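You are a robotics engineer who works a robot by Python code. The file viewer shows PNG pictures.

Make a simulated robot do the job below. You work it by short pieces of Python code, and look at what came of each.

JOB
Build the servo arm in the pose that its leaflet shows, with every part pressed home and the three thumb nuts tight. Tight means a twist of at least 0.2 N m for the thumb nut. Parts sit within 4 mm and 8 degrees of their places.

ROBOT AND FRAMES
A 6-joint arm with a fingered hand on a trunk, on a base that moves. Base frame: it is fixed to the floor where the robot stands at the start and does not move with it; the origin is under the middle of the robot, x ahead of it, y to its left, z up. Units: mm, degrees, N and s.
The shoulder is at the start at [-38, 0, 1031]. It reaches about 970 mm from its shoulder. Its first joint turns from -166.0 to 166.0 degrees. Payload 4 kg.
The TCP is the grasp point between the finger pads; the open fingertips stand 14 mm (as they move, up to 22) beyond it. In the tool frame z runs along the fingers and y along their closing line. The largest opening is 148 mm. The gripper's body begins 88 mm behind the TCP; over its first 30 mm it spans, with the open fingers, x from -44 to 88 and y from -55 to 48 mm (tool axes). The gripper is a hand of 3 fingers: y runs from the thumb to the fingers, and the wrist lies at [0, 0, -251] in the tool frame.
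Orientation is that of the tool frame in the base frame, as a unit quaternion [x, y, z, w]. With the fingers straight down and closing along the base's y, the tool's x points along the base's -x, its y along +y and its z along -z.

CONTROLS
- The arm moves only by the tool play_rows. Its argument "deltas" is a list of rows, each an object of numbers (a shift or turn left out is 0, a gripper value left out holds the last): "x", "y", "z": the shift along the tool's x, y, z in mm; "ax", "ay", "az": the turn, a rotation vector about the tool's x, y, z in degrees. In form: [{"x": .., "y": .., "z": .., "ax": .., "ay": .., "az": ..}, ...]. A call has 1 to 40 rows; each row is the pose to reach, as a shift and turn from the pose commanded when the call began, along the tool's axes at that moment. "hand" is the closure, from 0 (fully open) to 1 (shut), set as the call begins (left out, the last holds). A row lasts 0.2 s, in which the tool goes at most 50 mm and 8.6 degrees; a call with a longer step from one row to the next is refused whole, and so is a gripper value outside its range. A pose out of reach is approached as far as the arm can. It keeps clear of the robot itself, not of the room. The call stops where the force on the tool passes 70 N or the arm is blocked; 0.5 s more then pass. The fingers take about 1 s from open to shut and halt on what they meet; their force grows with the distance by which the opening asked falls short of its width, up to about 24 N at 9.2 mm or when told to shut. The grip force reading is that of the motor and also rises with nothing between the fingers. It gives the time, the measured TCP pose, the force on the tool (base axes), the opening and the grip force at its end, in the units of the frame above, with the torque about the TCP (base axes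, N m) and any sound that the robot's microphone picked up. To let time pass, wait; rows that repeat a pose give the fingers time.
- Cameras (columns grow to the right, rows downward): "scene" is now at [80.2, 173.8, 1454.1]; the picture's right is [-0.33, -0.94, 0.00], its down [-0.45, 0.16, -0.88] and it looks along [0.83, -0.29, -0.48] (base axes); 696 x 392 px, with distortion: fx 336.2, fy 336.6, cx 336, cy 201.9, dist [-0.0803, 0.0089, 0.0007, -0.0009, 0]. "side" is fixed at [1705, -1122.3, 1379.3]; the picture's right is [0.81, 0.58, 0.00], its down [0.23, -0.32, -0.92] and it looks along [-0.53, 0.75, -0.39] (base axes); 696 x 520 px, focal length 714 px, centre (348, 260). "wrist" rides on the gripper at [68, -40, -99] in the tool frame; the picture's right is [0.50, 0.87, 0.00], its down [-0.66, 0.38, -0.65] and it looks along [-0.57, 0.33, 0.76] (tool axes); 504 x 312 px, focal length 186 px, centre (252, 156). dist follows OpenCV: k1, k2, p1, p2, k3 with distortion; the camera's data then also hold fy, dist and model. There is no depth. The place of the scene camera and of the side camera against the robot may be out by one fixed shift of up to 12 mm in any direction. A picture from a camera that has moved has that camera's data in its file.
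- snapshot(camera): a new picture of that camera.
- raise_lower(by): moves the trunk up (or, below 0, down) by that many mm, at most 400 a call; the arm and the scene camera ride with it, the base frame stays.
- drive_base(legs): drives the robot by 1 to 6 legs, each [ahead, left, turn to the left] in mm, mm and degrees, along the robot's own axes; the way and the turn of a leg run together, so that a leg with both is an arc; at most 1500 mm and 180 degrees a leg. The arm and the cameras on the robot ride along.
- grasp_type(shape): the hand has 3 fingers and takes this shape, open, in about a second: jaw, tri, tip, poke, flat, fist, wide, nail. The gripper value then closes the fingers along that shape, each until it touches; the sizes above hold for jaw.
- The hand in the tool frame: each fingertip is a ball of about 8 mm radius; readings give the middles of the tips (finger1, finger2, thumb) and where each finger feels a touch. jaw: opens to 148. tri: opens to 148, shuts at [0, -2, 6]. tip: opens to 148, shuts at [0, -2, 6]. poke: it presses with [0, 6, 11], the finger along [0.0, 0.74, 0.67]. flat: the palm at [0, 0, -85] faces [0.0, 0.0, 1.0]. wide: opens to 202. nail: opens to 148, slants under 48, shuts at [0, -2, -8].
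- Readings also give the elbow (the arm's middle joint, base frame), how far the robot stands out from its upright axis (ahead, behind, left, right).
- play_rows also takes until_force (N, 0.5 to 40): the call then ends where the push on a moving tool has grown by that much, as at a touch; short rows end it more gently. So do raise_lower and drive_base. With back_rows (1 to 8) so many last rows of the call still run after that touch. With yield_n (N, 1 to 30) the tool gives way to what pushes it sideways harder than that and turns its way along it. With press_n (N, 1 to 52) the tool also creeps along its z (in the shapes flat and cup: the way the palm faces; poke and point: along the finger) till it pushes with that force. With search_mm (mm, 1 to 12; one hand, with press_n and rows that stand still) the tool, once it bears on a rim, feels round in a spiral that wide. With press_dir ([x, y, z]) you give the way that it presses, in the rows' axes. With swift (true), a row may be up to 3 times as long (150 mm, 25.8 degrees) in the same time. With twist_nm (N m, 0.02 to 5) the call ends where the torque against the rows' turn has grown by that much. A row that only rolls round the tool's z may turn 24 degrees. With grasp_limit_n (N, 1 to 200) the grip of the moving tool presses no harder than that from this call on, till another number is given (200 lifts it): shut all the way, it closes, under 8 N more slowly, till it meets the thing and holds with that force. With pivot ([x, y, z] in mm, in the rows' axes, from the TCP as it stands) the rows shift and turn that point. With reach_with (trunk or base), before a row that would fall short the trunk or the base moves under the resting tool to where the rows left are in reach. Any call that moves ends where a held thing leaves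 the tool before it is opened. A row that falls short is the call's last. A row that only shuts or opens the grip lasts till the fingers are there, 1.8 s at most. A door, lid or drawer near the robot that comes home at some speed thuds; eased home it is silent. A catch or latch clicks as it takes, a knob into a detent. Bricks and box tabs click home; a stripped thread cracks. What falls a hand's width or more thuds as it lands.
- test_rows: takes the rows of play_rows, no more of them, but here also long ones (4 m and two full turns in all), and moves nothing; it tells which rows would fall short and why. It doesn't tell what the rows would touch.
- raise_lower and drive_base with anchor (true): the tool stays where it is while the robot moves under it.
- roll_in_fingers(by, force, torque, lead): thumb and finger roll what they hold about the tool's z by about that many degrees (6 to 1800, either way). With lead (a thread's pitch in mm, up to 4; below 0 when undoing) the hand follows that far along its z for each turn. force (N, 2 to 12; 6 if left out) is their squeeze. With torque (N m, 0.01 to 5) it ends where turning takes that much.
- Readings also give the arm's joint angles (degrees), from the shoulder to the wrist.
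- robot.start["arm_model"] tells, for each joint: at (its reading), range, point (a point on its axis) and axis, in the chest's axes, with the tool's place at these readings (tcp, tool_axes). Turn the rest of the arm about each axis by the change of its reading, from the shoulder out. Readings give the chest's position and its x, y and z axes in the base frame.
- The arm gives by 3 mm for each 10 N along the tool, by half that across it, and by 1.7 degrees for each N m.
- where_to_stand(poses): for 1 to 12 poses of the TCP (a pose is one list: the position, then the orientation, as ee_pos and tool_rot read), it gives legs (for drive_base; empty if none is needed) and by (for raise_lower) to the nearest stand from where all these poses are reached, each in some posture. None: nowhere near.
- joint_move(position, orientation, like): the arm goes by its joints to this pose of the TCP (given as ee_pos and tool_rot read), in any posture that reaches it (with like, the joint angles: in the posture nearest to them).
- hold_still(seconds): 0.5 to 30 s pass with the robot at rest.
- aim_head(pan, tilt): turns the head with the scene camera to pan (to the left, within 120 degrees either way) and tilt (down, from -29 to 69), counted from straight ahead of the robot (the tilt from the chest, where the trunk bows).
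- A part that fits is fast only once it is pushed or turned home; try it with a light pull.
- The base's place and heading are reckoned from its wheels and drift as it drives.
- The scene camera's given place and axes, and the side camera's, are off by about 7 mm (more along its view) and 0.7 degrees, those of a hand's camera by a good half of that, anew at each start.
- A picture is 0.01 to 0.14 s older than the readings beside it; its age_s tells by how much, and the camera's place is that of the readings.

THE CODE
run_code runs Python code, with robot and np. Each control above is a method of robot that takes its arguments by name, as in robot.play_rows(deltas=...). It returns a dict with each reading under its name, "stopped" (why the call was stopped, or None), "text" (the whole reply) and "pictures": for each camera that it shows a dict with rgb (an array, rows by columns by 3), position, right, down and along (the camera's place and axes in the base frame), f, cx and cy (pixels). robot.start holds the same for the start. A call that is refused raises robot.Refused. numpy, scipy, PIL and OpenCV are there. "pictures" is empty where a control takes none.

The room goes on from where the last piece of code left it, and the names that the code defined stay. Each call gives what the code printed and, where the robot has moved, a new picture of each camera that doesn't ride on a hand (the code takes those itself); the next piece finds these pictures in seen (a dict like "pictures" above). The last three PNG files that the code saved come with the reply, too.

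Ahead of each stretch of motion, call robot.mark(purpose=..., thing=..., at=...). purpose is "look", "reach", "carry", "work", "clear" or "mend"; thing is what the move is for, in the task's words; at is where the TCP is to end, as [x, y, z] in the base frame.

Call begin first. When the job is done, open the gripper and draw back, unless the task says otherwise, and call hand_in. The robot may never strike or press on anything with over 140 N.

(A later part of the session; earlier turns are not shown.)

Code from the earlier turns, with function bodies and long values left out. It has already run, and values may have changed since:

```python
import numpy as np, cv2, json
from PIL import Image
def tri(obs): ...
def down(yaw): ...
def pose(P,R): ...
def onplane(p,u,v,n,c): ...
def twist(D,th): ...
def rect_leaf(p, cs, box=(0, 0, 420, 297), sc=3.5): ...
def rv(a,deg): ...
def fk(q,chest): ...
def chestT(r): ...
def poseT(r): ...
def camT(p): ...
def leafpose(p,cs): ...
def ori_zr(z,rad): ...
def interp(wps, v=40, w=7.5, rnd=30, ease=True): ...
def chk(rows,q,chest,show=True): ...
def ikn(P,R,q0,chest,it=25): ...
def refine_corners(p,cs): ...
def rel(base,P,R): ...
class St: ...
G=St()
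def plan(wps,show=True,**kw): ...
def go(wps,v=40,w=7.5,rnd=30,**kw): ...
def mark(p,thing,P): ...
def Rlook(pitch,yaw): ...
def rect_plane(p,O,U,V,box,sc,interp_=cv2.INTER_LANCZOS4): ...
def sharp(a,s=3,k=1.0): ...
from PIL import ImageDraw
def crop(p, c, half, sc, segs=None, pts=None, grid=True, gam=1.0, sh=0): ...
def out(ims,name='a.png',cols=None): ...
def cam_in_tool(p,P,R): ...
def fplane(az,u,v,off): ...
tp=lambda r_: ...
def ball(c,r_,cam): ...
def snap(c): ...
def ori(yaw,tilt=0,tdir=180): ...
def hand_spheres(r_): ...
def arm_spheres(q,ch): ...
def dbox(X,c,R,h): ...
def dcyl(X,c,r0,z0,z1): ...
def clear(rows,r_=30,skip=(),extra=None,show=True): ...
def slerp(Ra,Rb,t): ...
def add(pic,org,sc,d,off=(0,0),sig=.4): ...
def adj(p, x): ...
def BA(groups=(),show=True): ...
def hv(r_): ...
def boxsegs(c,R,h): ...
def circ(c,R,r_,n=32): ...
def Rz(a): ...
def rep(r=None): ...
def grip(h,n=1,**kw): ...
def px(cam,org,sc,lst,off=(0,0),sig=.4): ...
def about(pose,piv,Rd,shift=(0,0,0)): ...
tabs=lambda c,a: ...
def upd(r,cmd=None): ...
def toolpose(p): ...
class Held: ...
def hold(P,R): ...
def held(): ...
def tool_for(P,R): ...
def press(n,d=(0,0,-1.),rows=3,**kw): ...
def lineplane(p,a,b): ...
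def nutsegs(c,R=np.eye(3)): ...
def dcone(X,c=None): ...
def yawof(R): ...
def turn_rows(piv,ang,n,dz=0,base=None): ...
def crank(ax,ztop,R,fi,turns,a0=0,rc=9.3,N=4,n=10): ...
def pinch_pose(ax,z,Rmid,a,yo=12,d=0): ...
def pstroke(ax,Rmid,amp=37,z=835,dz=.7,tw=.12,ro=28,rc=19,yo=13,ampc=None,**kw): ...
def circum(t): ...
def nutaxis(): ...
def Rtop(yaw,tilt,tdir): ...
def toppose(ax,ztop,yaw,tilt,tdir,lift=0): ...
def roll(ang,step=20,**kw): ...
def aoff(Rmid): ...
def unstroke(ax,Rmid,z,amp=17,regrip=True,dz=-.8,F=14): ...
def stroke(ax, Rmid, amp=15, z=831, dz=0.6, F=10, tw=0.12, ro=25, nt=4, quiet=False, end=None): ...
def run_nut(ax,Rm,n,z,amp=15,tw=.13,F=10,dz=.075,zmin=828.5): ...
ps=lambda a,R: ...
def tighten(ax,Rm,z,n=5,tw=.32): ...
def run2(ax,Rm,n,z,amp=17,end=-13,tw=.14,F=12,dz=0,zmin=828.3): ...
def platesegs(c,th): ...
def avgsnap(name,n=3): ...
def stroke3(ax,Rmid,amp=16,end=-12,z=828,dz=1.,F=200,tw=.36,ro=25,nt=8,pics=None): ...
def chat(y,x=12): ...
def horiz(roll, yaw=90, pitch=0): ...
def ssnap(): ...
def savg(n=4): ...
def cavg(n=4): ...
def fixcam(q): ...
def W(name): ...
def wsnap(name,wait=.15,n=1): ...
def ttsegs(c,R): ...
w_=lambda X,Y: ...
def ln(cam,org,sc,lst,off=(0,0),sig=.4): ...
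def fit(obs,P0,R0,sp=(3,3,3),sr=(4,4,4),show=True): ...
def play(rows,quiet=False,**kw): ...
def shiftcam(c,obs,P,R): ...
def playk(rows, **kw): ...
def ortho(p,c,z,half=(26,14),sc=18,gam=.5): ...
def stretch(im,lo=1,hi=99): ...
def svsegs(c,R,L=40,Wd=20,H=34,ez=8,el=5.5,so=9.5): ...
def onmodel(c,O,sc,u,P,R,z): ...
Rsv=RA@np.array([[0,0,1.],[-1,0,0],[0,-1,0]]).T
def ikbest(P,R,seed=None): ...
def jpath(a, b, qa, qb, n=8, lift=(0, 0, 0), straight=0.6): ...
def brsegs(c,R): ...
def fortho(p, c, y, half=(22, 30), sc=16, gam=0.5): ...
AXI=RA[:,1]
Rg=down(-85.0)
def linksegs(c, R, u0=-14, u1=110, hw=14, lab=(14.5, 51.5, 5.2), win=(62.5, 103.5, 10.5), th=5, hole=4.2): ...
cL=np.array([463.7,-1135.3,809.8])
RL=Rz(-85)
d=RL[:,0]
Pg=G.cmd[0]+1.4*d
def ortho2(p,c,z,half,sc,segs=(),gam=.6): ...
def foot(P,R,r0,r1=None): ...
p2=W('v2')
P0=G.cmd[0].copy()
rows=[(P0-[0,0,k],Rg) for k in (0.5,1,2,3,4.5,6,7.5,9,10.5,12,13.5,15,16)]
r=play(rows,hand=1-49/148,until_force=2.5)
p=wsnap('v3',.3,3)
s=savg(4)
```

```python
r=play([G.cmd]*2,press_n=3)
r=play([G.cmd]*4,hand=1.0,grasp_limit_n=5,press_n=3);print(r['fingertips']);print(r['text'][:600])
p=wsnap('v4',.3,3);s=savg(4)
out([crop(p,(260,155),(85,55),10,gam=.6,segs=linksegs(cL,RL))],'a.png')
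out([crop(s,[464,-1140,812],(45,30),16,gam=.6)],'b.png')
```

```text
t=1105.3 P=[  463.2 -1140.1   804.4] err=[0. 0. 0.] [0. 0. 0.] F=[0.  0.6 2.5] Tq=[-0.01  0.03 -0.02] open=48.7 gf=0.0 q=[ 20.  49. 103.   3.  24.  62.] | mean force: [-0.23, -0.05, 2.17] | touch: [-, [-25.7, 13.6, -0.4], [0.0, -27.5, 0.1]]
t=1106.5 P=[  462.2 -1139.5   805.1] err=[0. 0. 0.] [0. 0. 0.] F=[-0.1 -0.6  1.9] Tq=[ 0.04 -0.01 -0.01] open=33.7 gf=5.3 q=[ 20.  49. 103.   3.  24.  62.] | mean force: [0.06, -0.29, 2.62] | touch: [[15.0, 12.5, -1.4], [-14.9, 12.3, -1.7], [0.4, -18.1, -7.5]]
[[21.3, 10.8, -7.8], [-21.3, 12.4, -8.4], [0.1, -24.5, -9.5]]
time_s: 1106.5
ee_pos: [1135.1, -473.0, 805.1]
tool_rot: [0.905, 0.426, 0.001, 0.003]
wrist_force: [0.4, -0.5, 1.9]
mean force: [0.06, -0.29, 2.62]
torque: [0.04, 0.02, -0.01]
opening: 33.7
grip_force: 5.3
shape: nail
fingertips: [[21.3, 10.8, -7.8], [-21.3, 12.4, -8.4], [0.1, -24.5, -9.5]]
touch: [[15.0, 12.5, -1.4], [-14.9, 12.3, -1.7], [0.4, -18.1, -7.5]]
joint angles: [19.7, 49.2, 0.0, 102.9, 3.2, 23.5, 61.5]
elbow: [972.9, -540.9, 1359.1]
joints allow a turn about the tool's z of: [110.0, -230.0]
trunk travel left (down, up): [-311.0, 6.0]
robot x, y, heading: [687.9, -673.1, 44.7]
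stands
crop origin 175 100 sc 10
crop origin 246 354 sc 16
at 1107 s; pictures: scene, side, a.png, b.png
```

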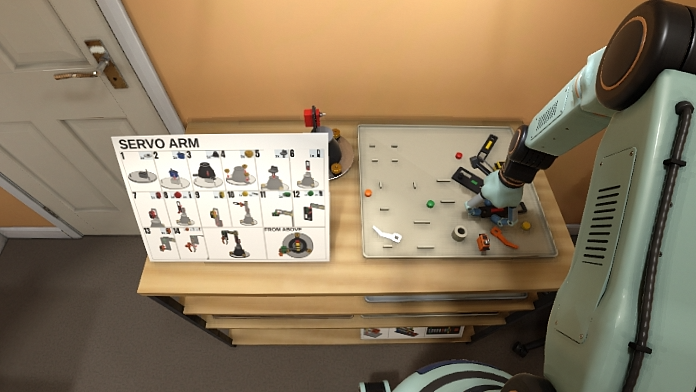

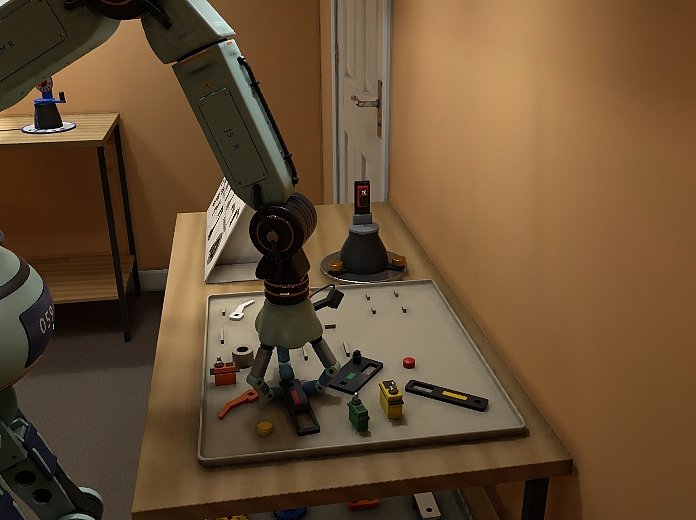

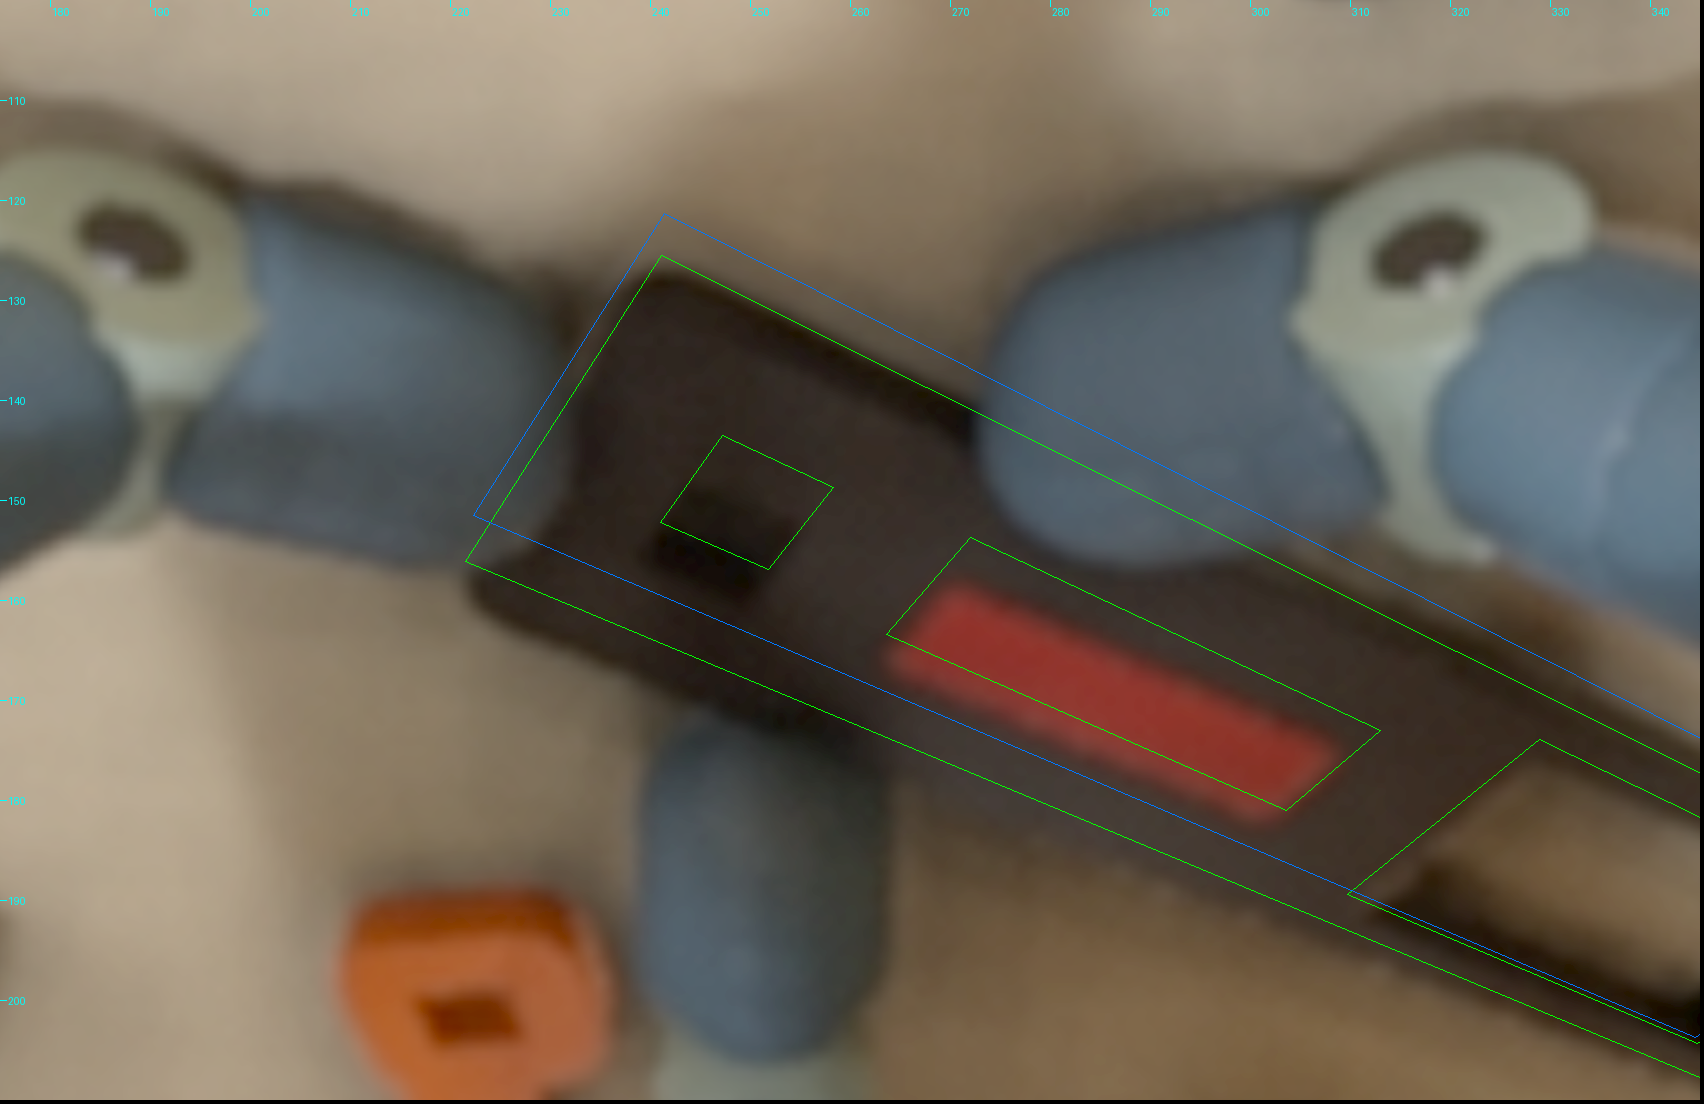

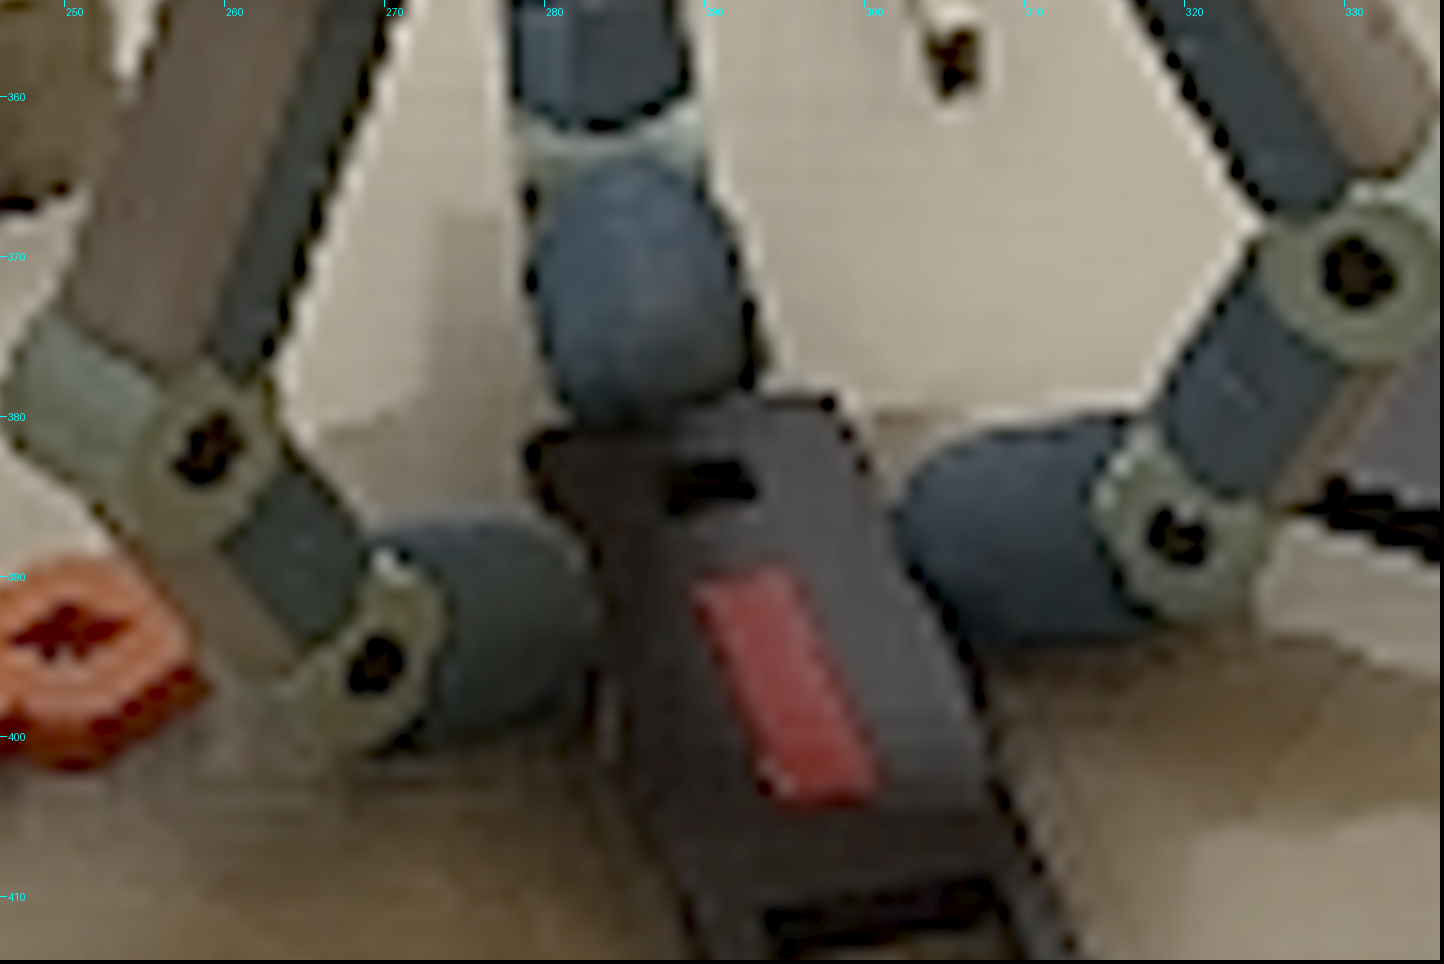

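```python
mark('carry','red link',[653.5,-760,964])
P0=G.P.copy()
r=play([(P0+[0,0,k],Rg) for k in (3,8,16,24,30)]);print(r['fingertips'])
p=wsnap('v5',.3,3);s=savg(4)
cL2=G.P+G.R@np.array([0,-4.2,-5.]);
out([crop(p,(285,160),(95,60),9,gam=.6,segs=linksegs(cL2,RL))],'a.png')
out([crop(s,G.P+[0,-25,0],(45,40),14,gam=.6,segs=linksegs(cL2,RL))],'b.png')
```

```text
t=1107.8 P=[  463.3 -1139.3   833.3] err=[ 1.1  0.3 -1.8] [ 0.2 -0.1 -0.5] F=[ 0.3  0.3 -0.2] Tq=[ 0.02 -0.01 -0.03] open=33.1 gf=5.6 q=[ 20.  45. 104.   4.  26.  61.] | touch: [[15.3, 12.8, -2.0], [-15.1, 12.6, -1.8], [0.0, -18.2, -5.6]]
[[22.6, 11.9, -7.7], [-20.7, 11.2, -8.7], [0.3, -25.2, -9.2]]
crop origin 190 100 sc 9
crop origin 247 340 sc 14
at 1108 s; pictures: scene, side, a.png, b.png
```

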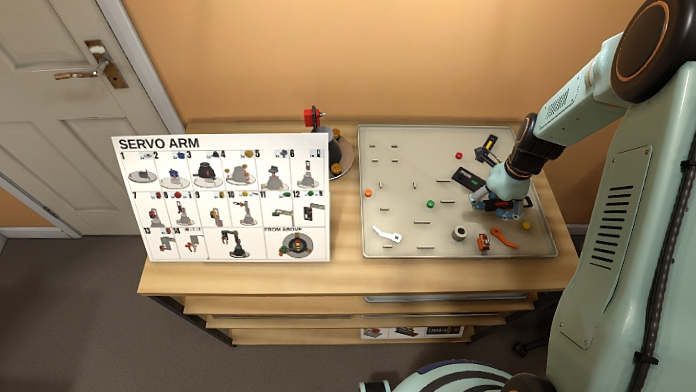

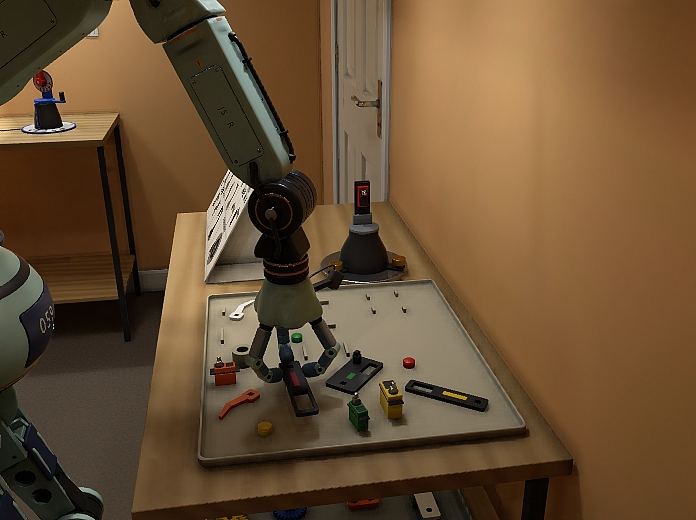

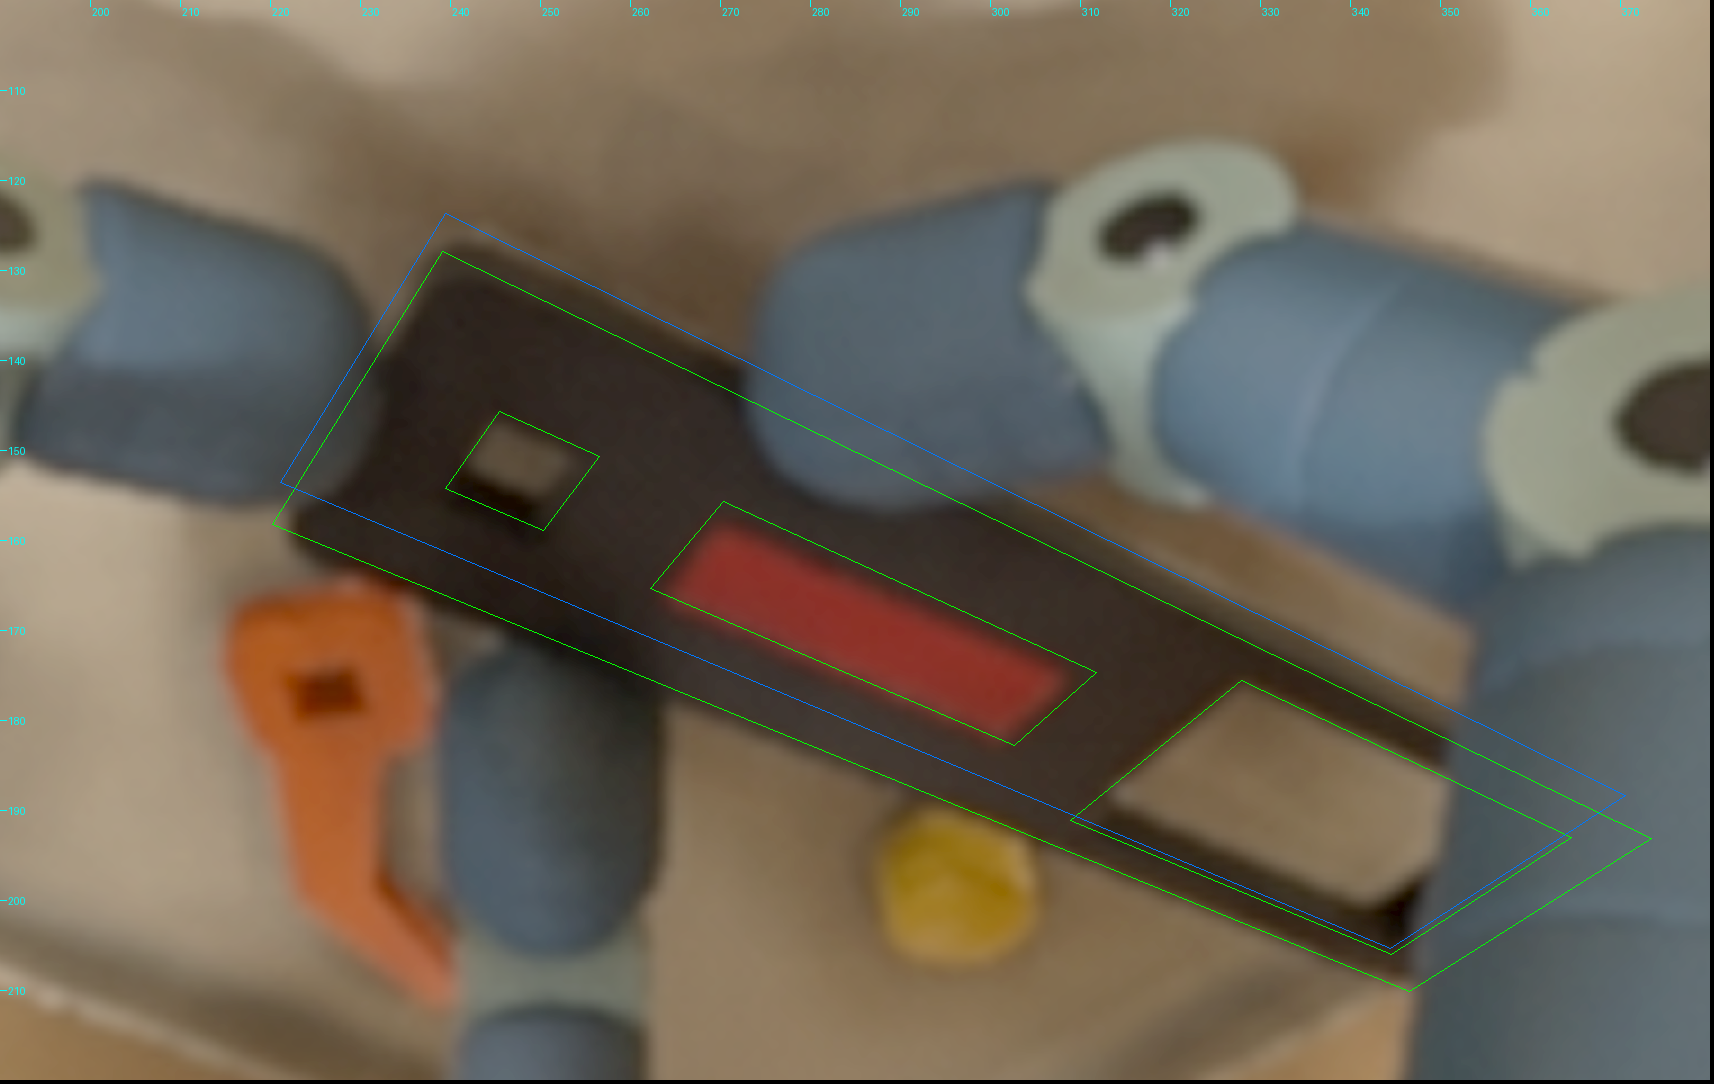

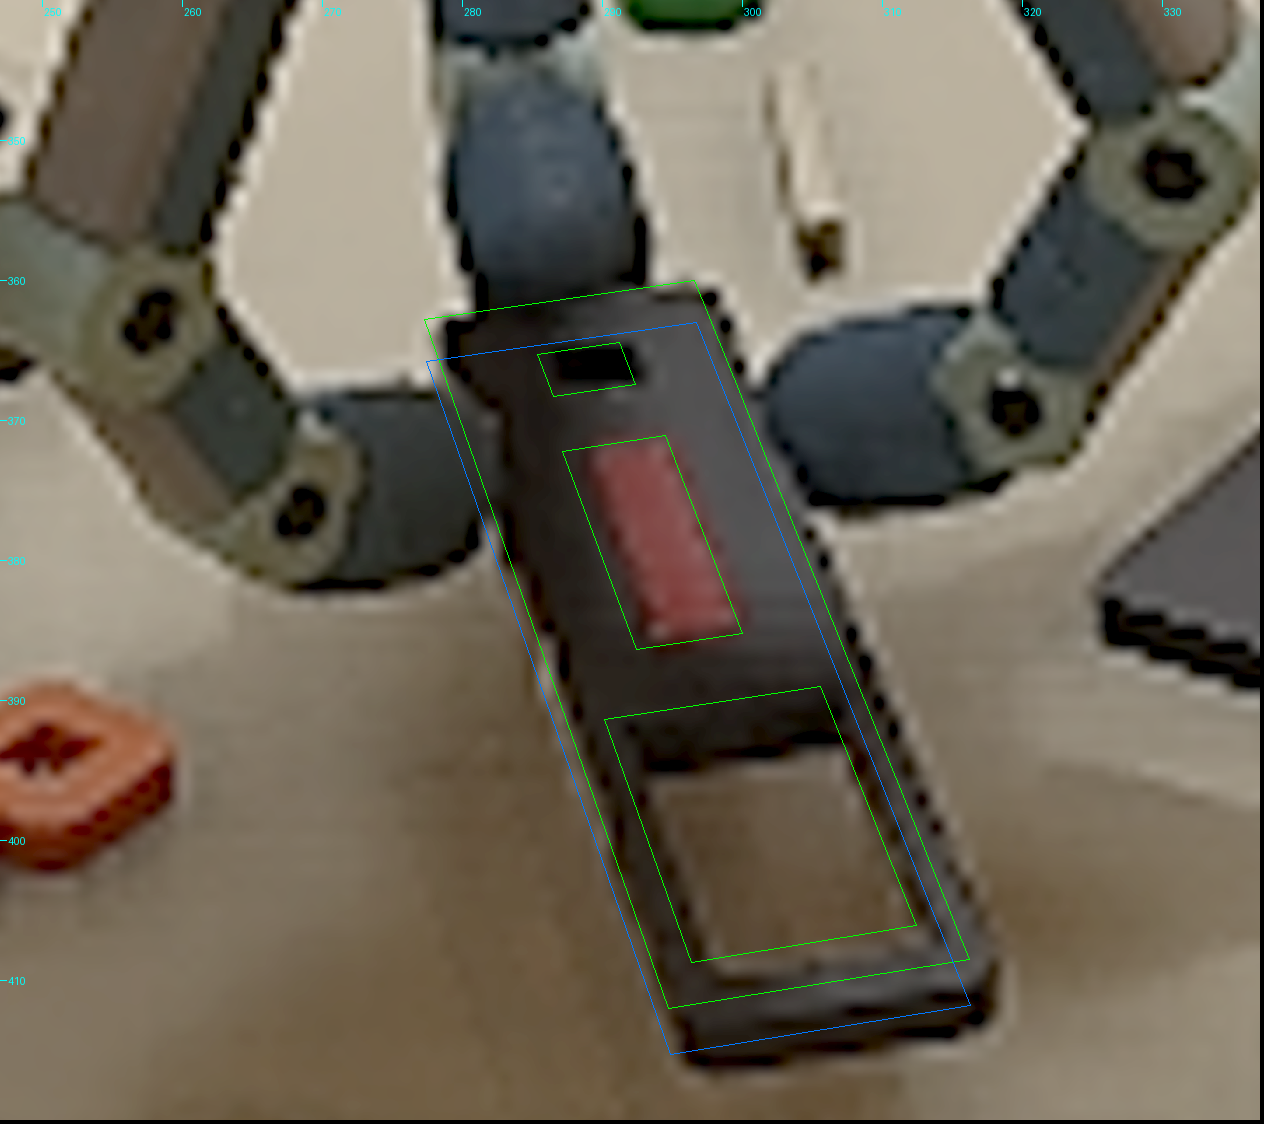

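```python
p0=W('v0')
out([crop(p0,(445,45),(55,42),12,gam=.6)],'a.png')
p=W('v5')
LB=(15,51,4.8)
o=px(p,(190,100),9,[((15,4.8,0),(722,520)),((15,-4.8,0),(660,598)),((51,4.8,0),(1068,680)),((51,-4.8,0),(998,745)),((62.5,10.5,0),(1236,682)),((-4.2,4.2,0),(497,420)),((4.2,4.2,0),(585,462))],sig=.6)
o+=ln(p,(190,100),9,[(((-14,-14,0),(110,-14,0)),[(330,560),(700,718),(880,795),(1200,925),(1380,1000)]),(((-14,14,-5),(110,14,-5)),[(500,255),(700,350),(1200,592),(1420,700)]),(((62.5,10.5,0),(103.5,10.5,0)),[(1300,712),(1420,765)])],sig=.5)
Pl,Rl=fit(o,cL2,RL,sp=(3,3,1.5),sr=(3,3,3));hold(Pl,Rl);print(G.hP,G.hR)
s=savg(4)
out([crop(p,(285,160),(95,60),9,gam=.6,segs=linksegs(Pl,Rl,lab=LB))],'b.png')
out([crop(s,G.P+[0,-25,0],(45,40),14,gam=.6,segs=linksegs(Pl,Rl,lab=LB))],'c.png')
```

```text
crop origin 390 3 sc 12
fit P [  461.7 -1135.4   837.8] d [-1.3 -0.3 -0.5 -0.8  4.2  0.3] +- [0.7 0.6 1.  0.8 1.2 0.5] res [0.9 0.8 1.4 1.2 0.6 0.4 0.9 0.6 0.1 0.4 0.4 0.5 0.3 0.  0.4 0.4 0.2 0.6]
[-1.32 -3.97 -4.52] [[ 0.01  1.    0.08]
 [ 1.   -0.01 -0.01]
 [-0.01  0.08 -1.  ]]
crop origin 190 100 sc 9
crop origin 247 340 sc 14
at 1108 s; pictures: a.png, b.png, c.png
```

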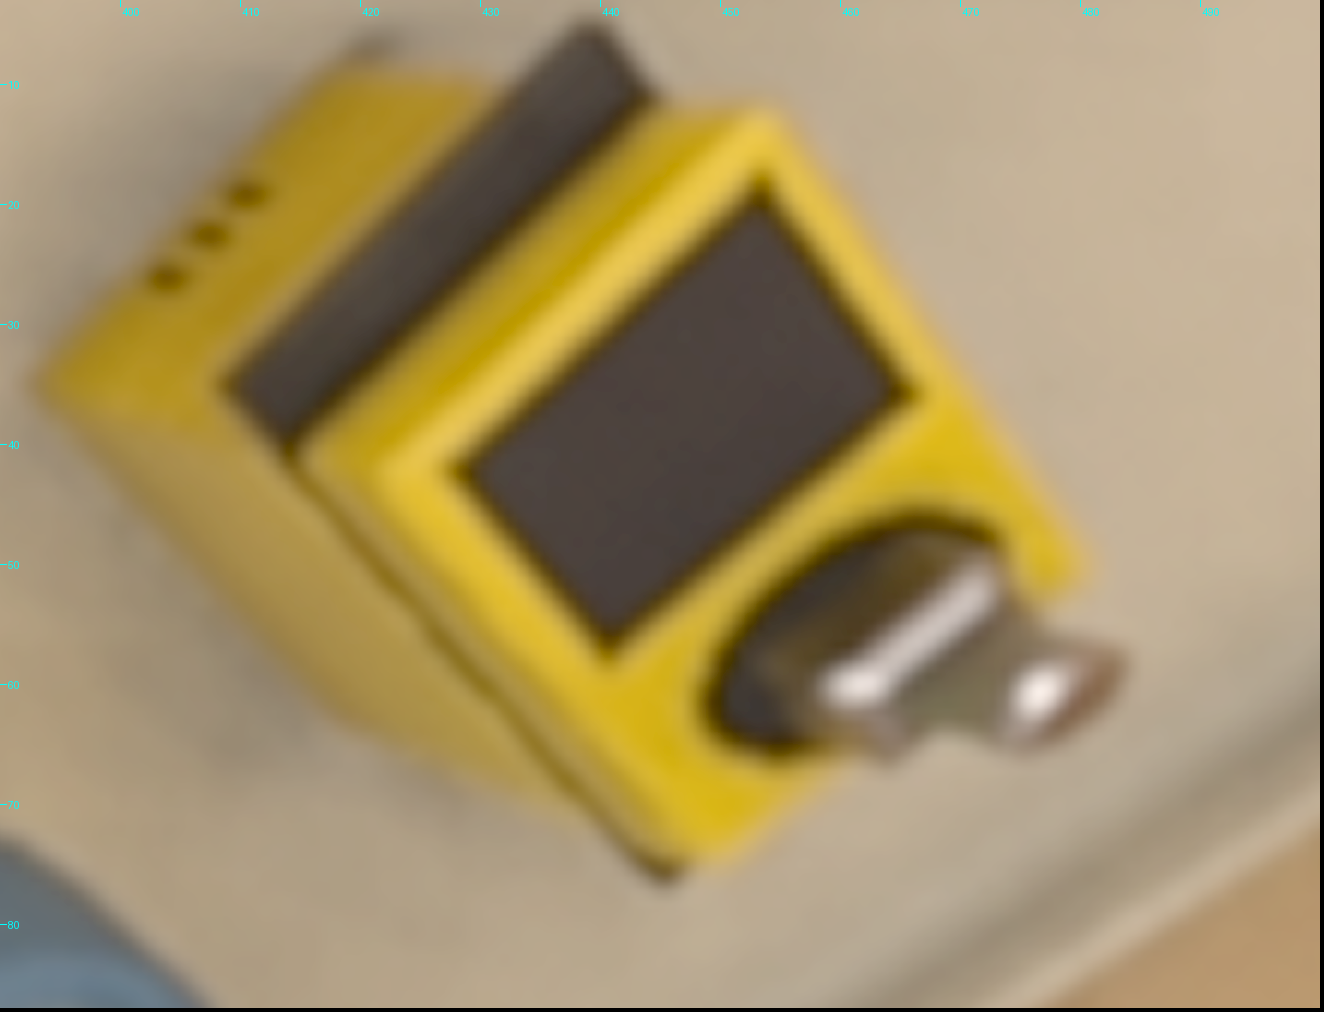

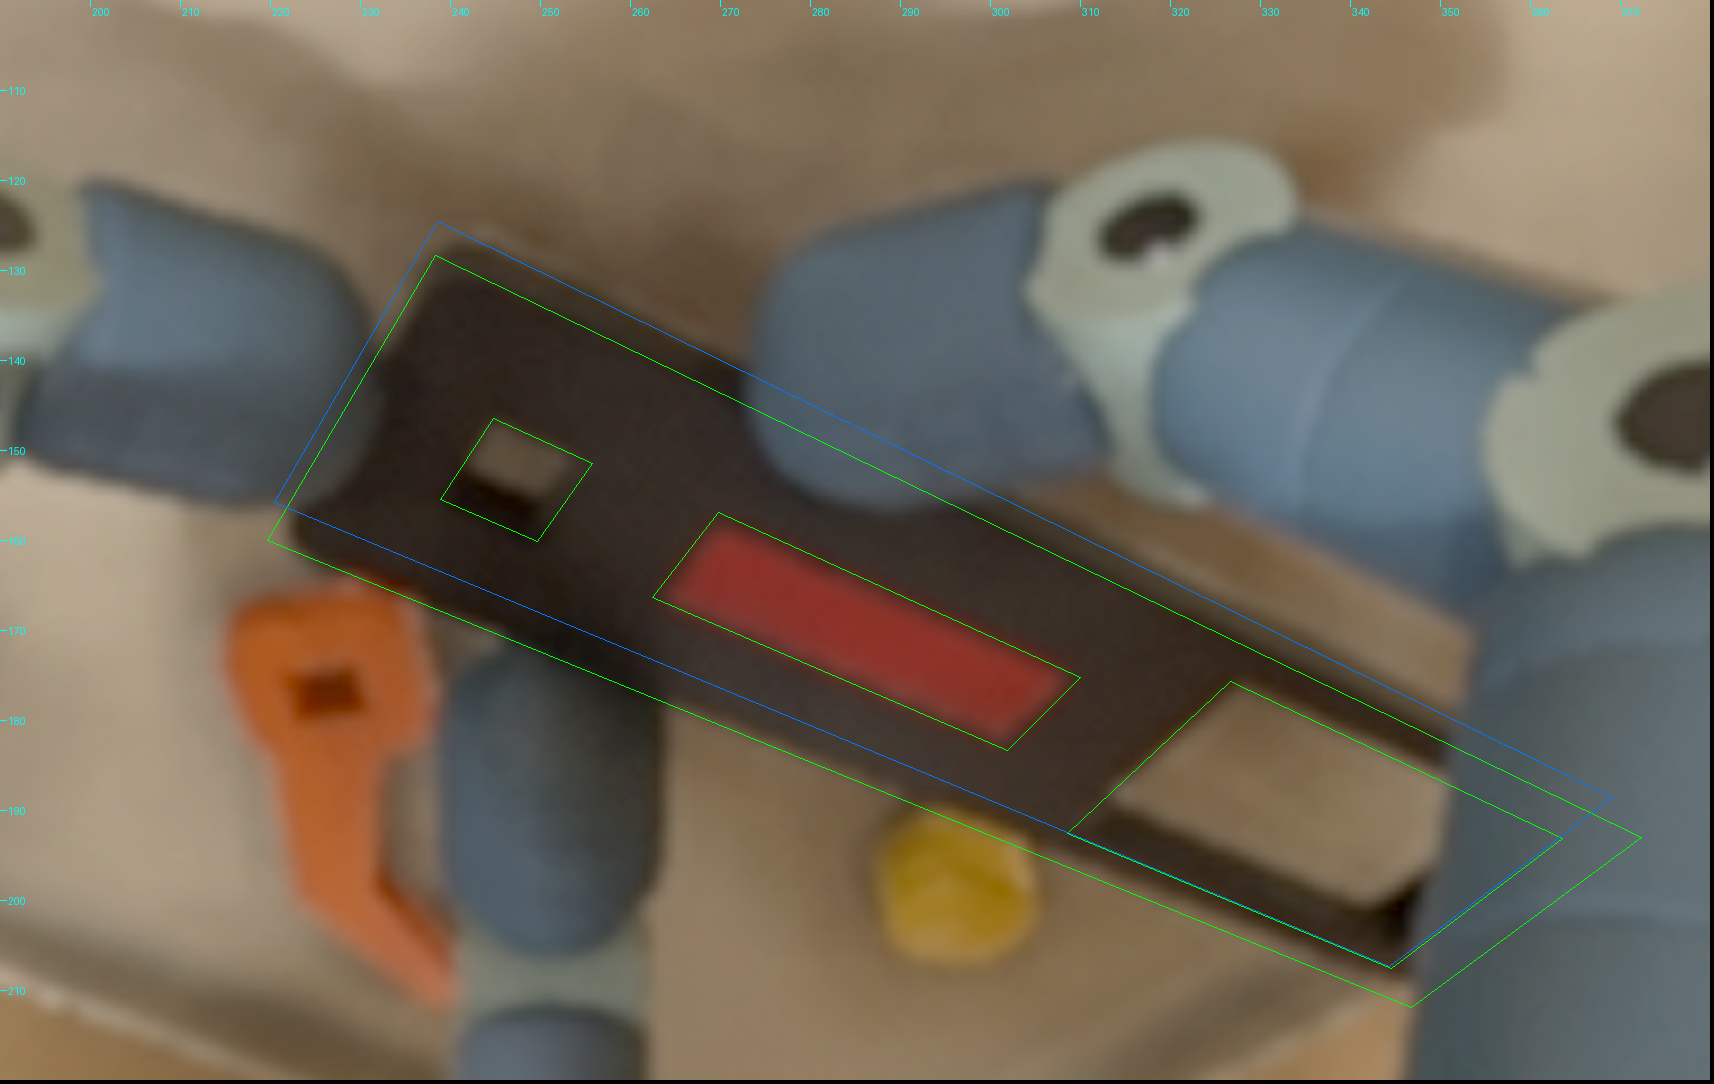

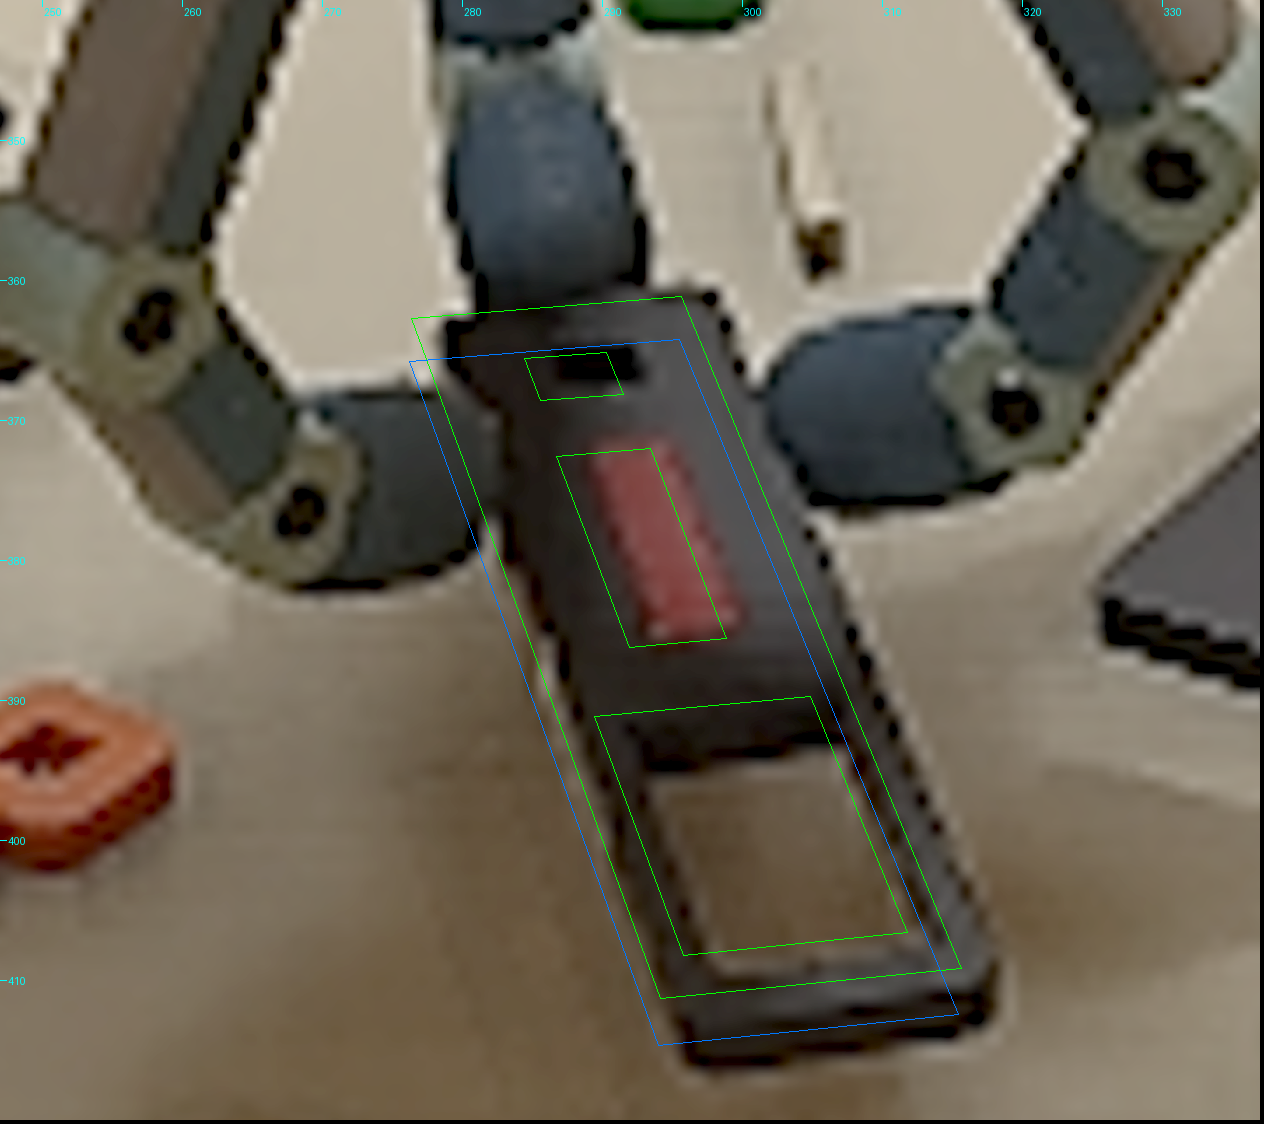

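```python
Pl,Rl=fit(o,cL2,G.R@np.array([[0,1,0],[1,0,0],[0,0,-1.]]),sp=(3,3,.5),sr=(.3,.3,3));hold(Pl,Rl);print(G.hP,G.hR)
def linksph(u0=-14,u1=110,hw=14):
    return np.array([list(G.hP+G.hR@[u,v,-2.5])+[4] for u in np.linspace(u0+3,u1-3,7) for v in (-hw+3,hw-3)])
S1=np.array([653.4,-722,960.]);print(Rsv)
b=tool_for(S1-AXI*28.5,Rsv);b0=(b[0]-AXI*30,b[1])
a=(G.cmd[0]+[0,0,45],G.cmd[1]);qa=ikbest(*a);qb=ikbest(*b0);print(qa.round(),qb.round())
wps=[a]+jpath(a,b0,qa,qb,n=12,lift=(-15,-10,20))+[b]
rows,e=plan(wps,v=40,w=8.2,rnd=20);clear(rows,25,extra=linksph());print(len(rows))
```

```text
fit P [  462.2 -1134.9   838.7] d [-0.8  0.2  0.4 -0.1  0.3  0.5] +- [0.3 0.4 0.4 0.3 0.3 0.3] res [0.7 1.1 1.4 0.8 0.7 0.6 0.8 0.  0.8 1.1 1.1 1.3 0.1 0.2 0.5 0.5 0.7 1. ]
[-0.8  -4.44 -5.37] [[ 0.01  1.    0.01]
 [ 1.   -0.01 -0.  ]
 [-0.    0.01 -1.  ]]
[[ 0.   -1.    0.02]
 [ 0.   -0.02 -1.  ]
 [ 1.    0.    0.  ]]
[ 20.  40.   0. 105.   3.  31.  62.] [   5.   80.    0.   46.   86.   95. -130.]
n 28 maxerr 0.03 qmin [   2.   40.   46.    4.   28. -131.] qmax [ 20.  80. 105.  87.  94.  61.] end [   2.   80.   47.   87.   93. -131.] maxstep [ 2.  3.  4.  4.  4. 10.]
n 28 maxerr 0.03 qmin [   2.   40.   46.    4.   28. -131.] qmax [ 20.  80. 105.  87.  94.  61.] end [   2.   80.   47.   87.   93. -131.] maxstep [ 2.  3.  4.  4.  4. 10.]
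{'table': (39.5, 0, 20), 'cone': (32.3, 27, 26), 'tt': (9.8, 27, 27), 'br': (-6.8, 27, 31), 'ysv': (51.1, 4, 52), 'gsv': (36.9, 2, 52), 'osv': (46.0, 0, 18), 'stand': (55.5, 0, 29), 'peg': (35.4, 7, 51)}
28
at 1108 s; pictures: none, as the robot has not moved
```

```python
s=savg(4)
for ang,pts in ((150,[(150,320),(300,512)]),(30,[(1170,172),(1015,408)])):
    u=G.R@np.array([np.cos(np.radians(ang)),np.sin(np.radians(ang)),0]);n=np.cross(u,[0,0,1.]);n*=np.sign(n@(s['position']-G.P))
    for X,Y in pts:
        Q=onplane(s,247+X/14-1,340+Y/14,n,n@G.P+8)-G.P;print(ang,'r',round(Q@u,1),'z',round(Q@G.R[:,2],1))
out([crop(s,[654,-730,905],(35,45),14,gam=.6)],'a.png')
```

```text
150 r 61.7 z -43.5
150 r 45.4 z -14.9
30 r 61.7 z -44.0
30 r 45.4 z -14.9
crop origin 329 173 sc 14
at 1108 s; pictures: a.png
```

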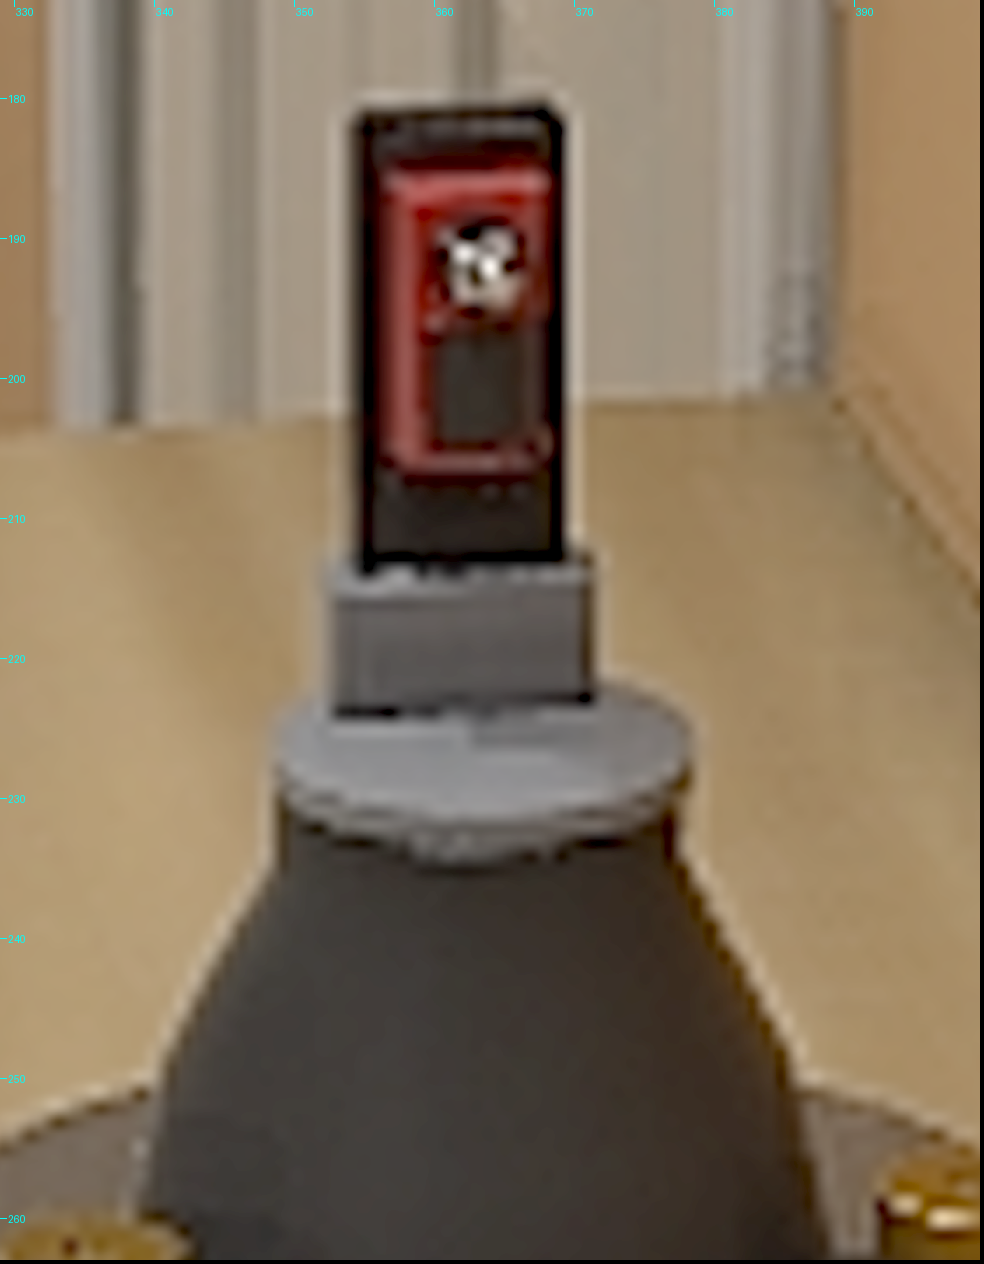

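```python
G.shape='nail'
def hand_spheres(r_):
    rs=[r_]*3 if np.isscalar(r_) else r_;S=[]
    for az,rr in zip((30,150,-90),rs):
        e=np.array([np.cos(np.radians(az)),np.sin(np.radians(az)),0]);z=np.array([0,0,1.])
        if G.shape=='nail' and rr<40:
            k=np.interp(rr,[8,24.5,34],[53,61.7,65]);d=np.interp(rr,[8,24.5,34],[29,45.4,53]);J=[38*e-90*z,k*e-44*z,d*e-15*z,rr*e-8.3*z]
        else:
            k=np.interp(rr,[8,14,30,55,82],[41,44,53,61,63]);d=np.interp(rr,[8,14,30,55,82],[22,27,41,60,74]);J=[38*e-90*z,k*e-45*z,d*e-16*z,rr*e+6*z]
        rad=[10,11,9.5,8]
        for i in range(3):
            for t in (0,.33,.67): S.append(np.r_[J[i]*(1-t)+J[i+1]*t,rad[i]*(1-t)+rad[i+1]*t])
        S.append(np.r_[J[3],8]);S.append(np.r_[34*e-102*z,18])
    S+=[[0,0,-120,38],[0,0,-150,33],[0,0,-175,34],[0,0,-205,42],[70,-41,-108,20],[68,-40,-128,8]]
    return np.array(S,float)
clear(rows,25,extra=linksph())
mark('carry','red link',tool_for(S1-AXI*7,Rsv)[0])
r=playk(rows);print(r['fingertips'])
p=wsnap('v6',.3,4);c=cavg(6)
out([crop(p,(260,135),(70,60),10,gam=.55,segs=linksegs(*held(),lab=LB)+svsegs(S1-[0,0,10.7],Rsv,so=10.7))],'a.png')
out([crop(c,(322,110),(40,35),14,gam=.7)],'b.png')
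```

```text
n 28 maxerr 0.03 qmin [   2.   40.   46.    4.   28. -131.] qmax [ 20.  80. 105.  87.  94.  61.] end [   2.   80.   47.   87.   93. -131.] maxstep [ 2.  3.  4.  4.  4. 10.]
{'table': (52.3, 0, 52), 'cone': (23.0, 27, 27), 'tt': (1.3, 27, 28), 'br': (6.0, 27, 39), 'ysv': (51.1, 4, 52), 'gsv': (36.9, 2, 52), 'osv': (44.4, 0, 17), 'stand': (50.4, 0, 28), 'peg': (35.4, 7, 51)}
t=1113.8 P=[ 653.6 -745.2  964. ] err=[ 0.6 -0.  -0.4] [-0.1  0.3 -0.1] F=[-1.3  0.4 -0.9] Tq=[ 0.02 -0.01  0.01] open=33.1 gf=5.4 q=[   2.   80.   47.   87.   93. -130.] | touch: [[15.2, 12.0, -2.2], [-15.3, 12.9, -2.6], [0.1, -18.7, -4.5]]
[[21.8, 11.4, -8.1], [-21.4, 11.7, -8.9], [-1.0, -24.6, -7.8]]
crop origin 190 75 sc 10
crop origin 282 75 sc 14
at 1114 s; pictures: scene, side, a.png, b.png
```

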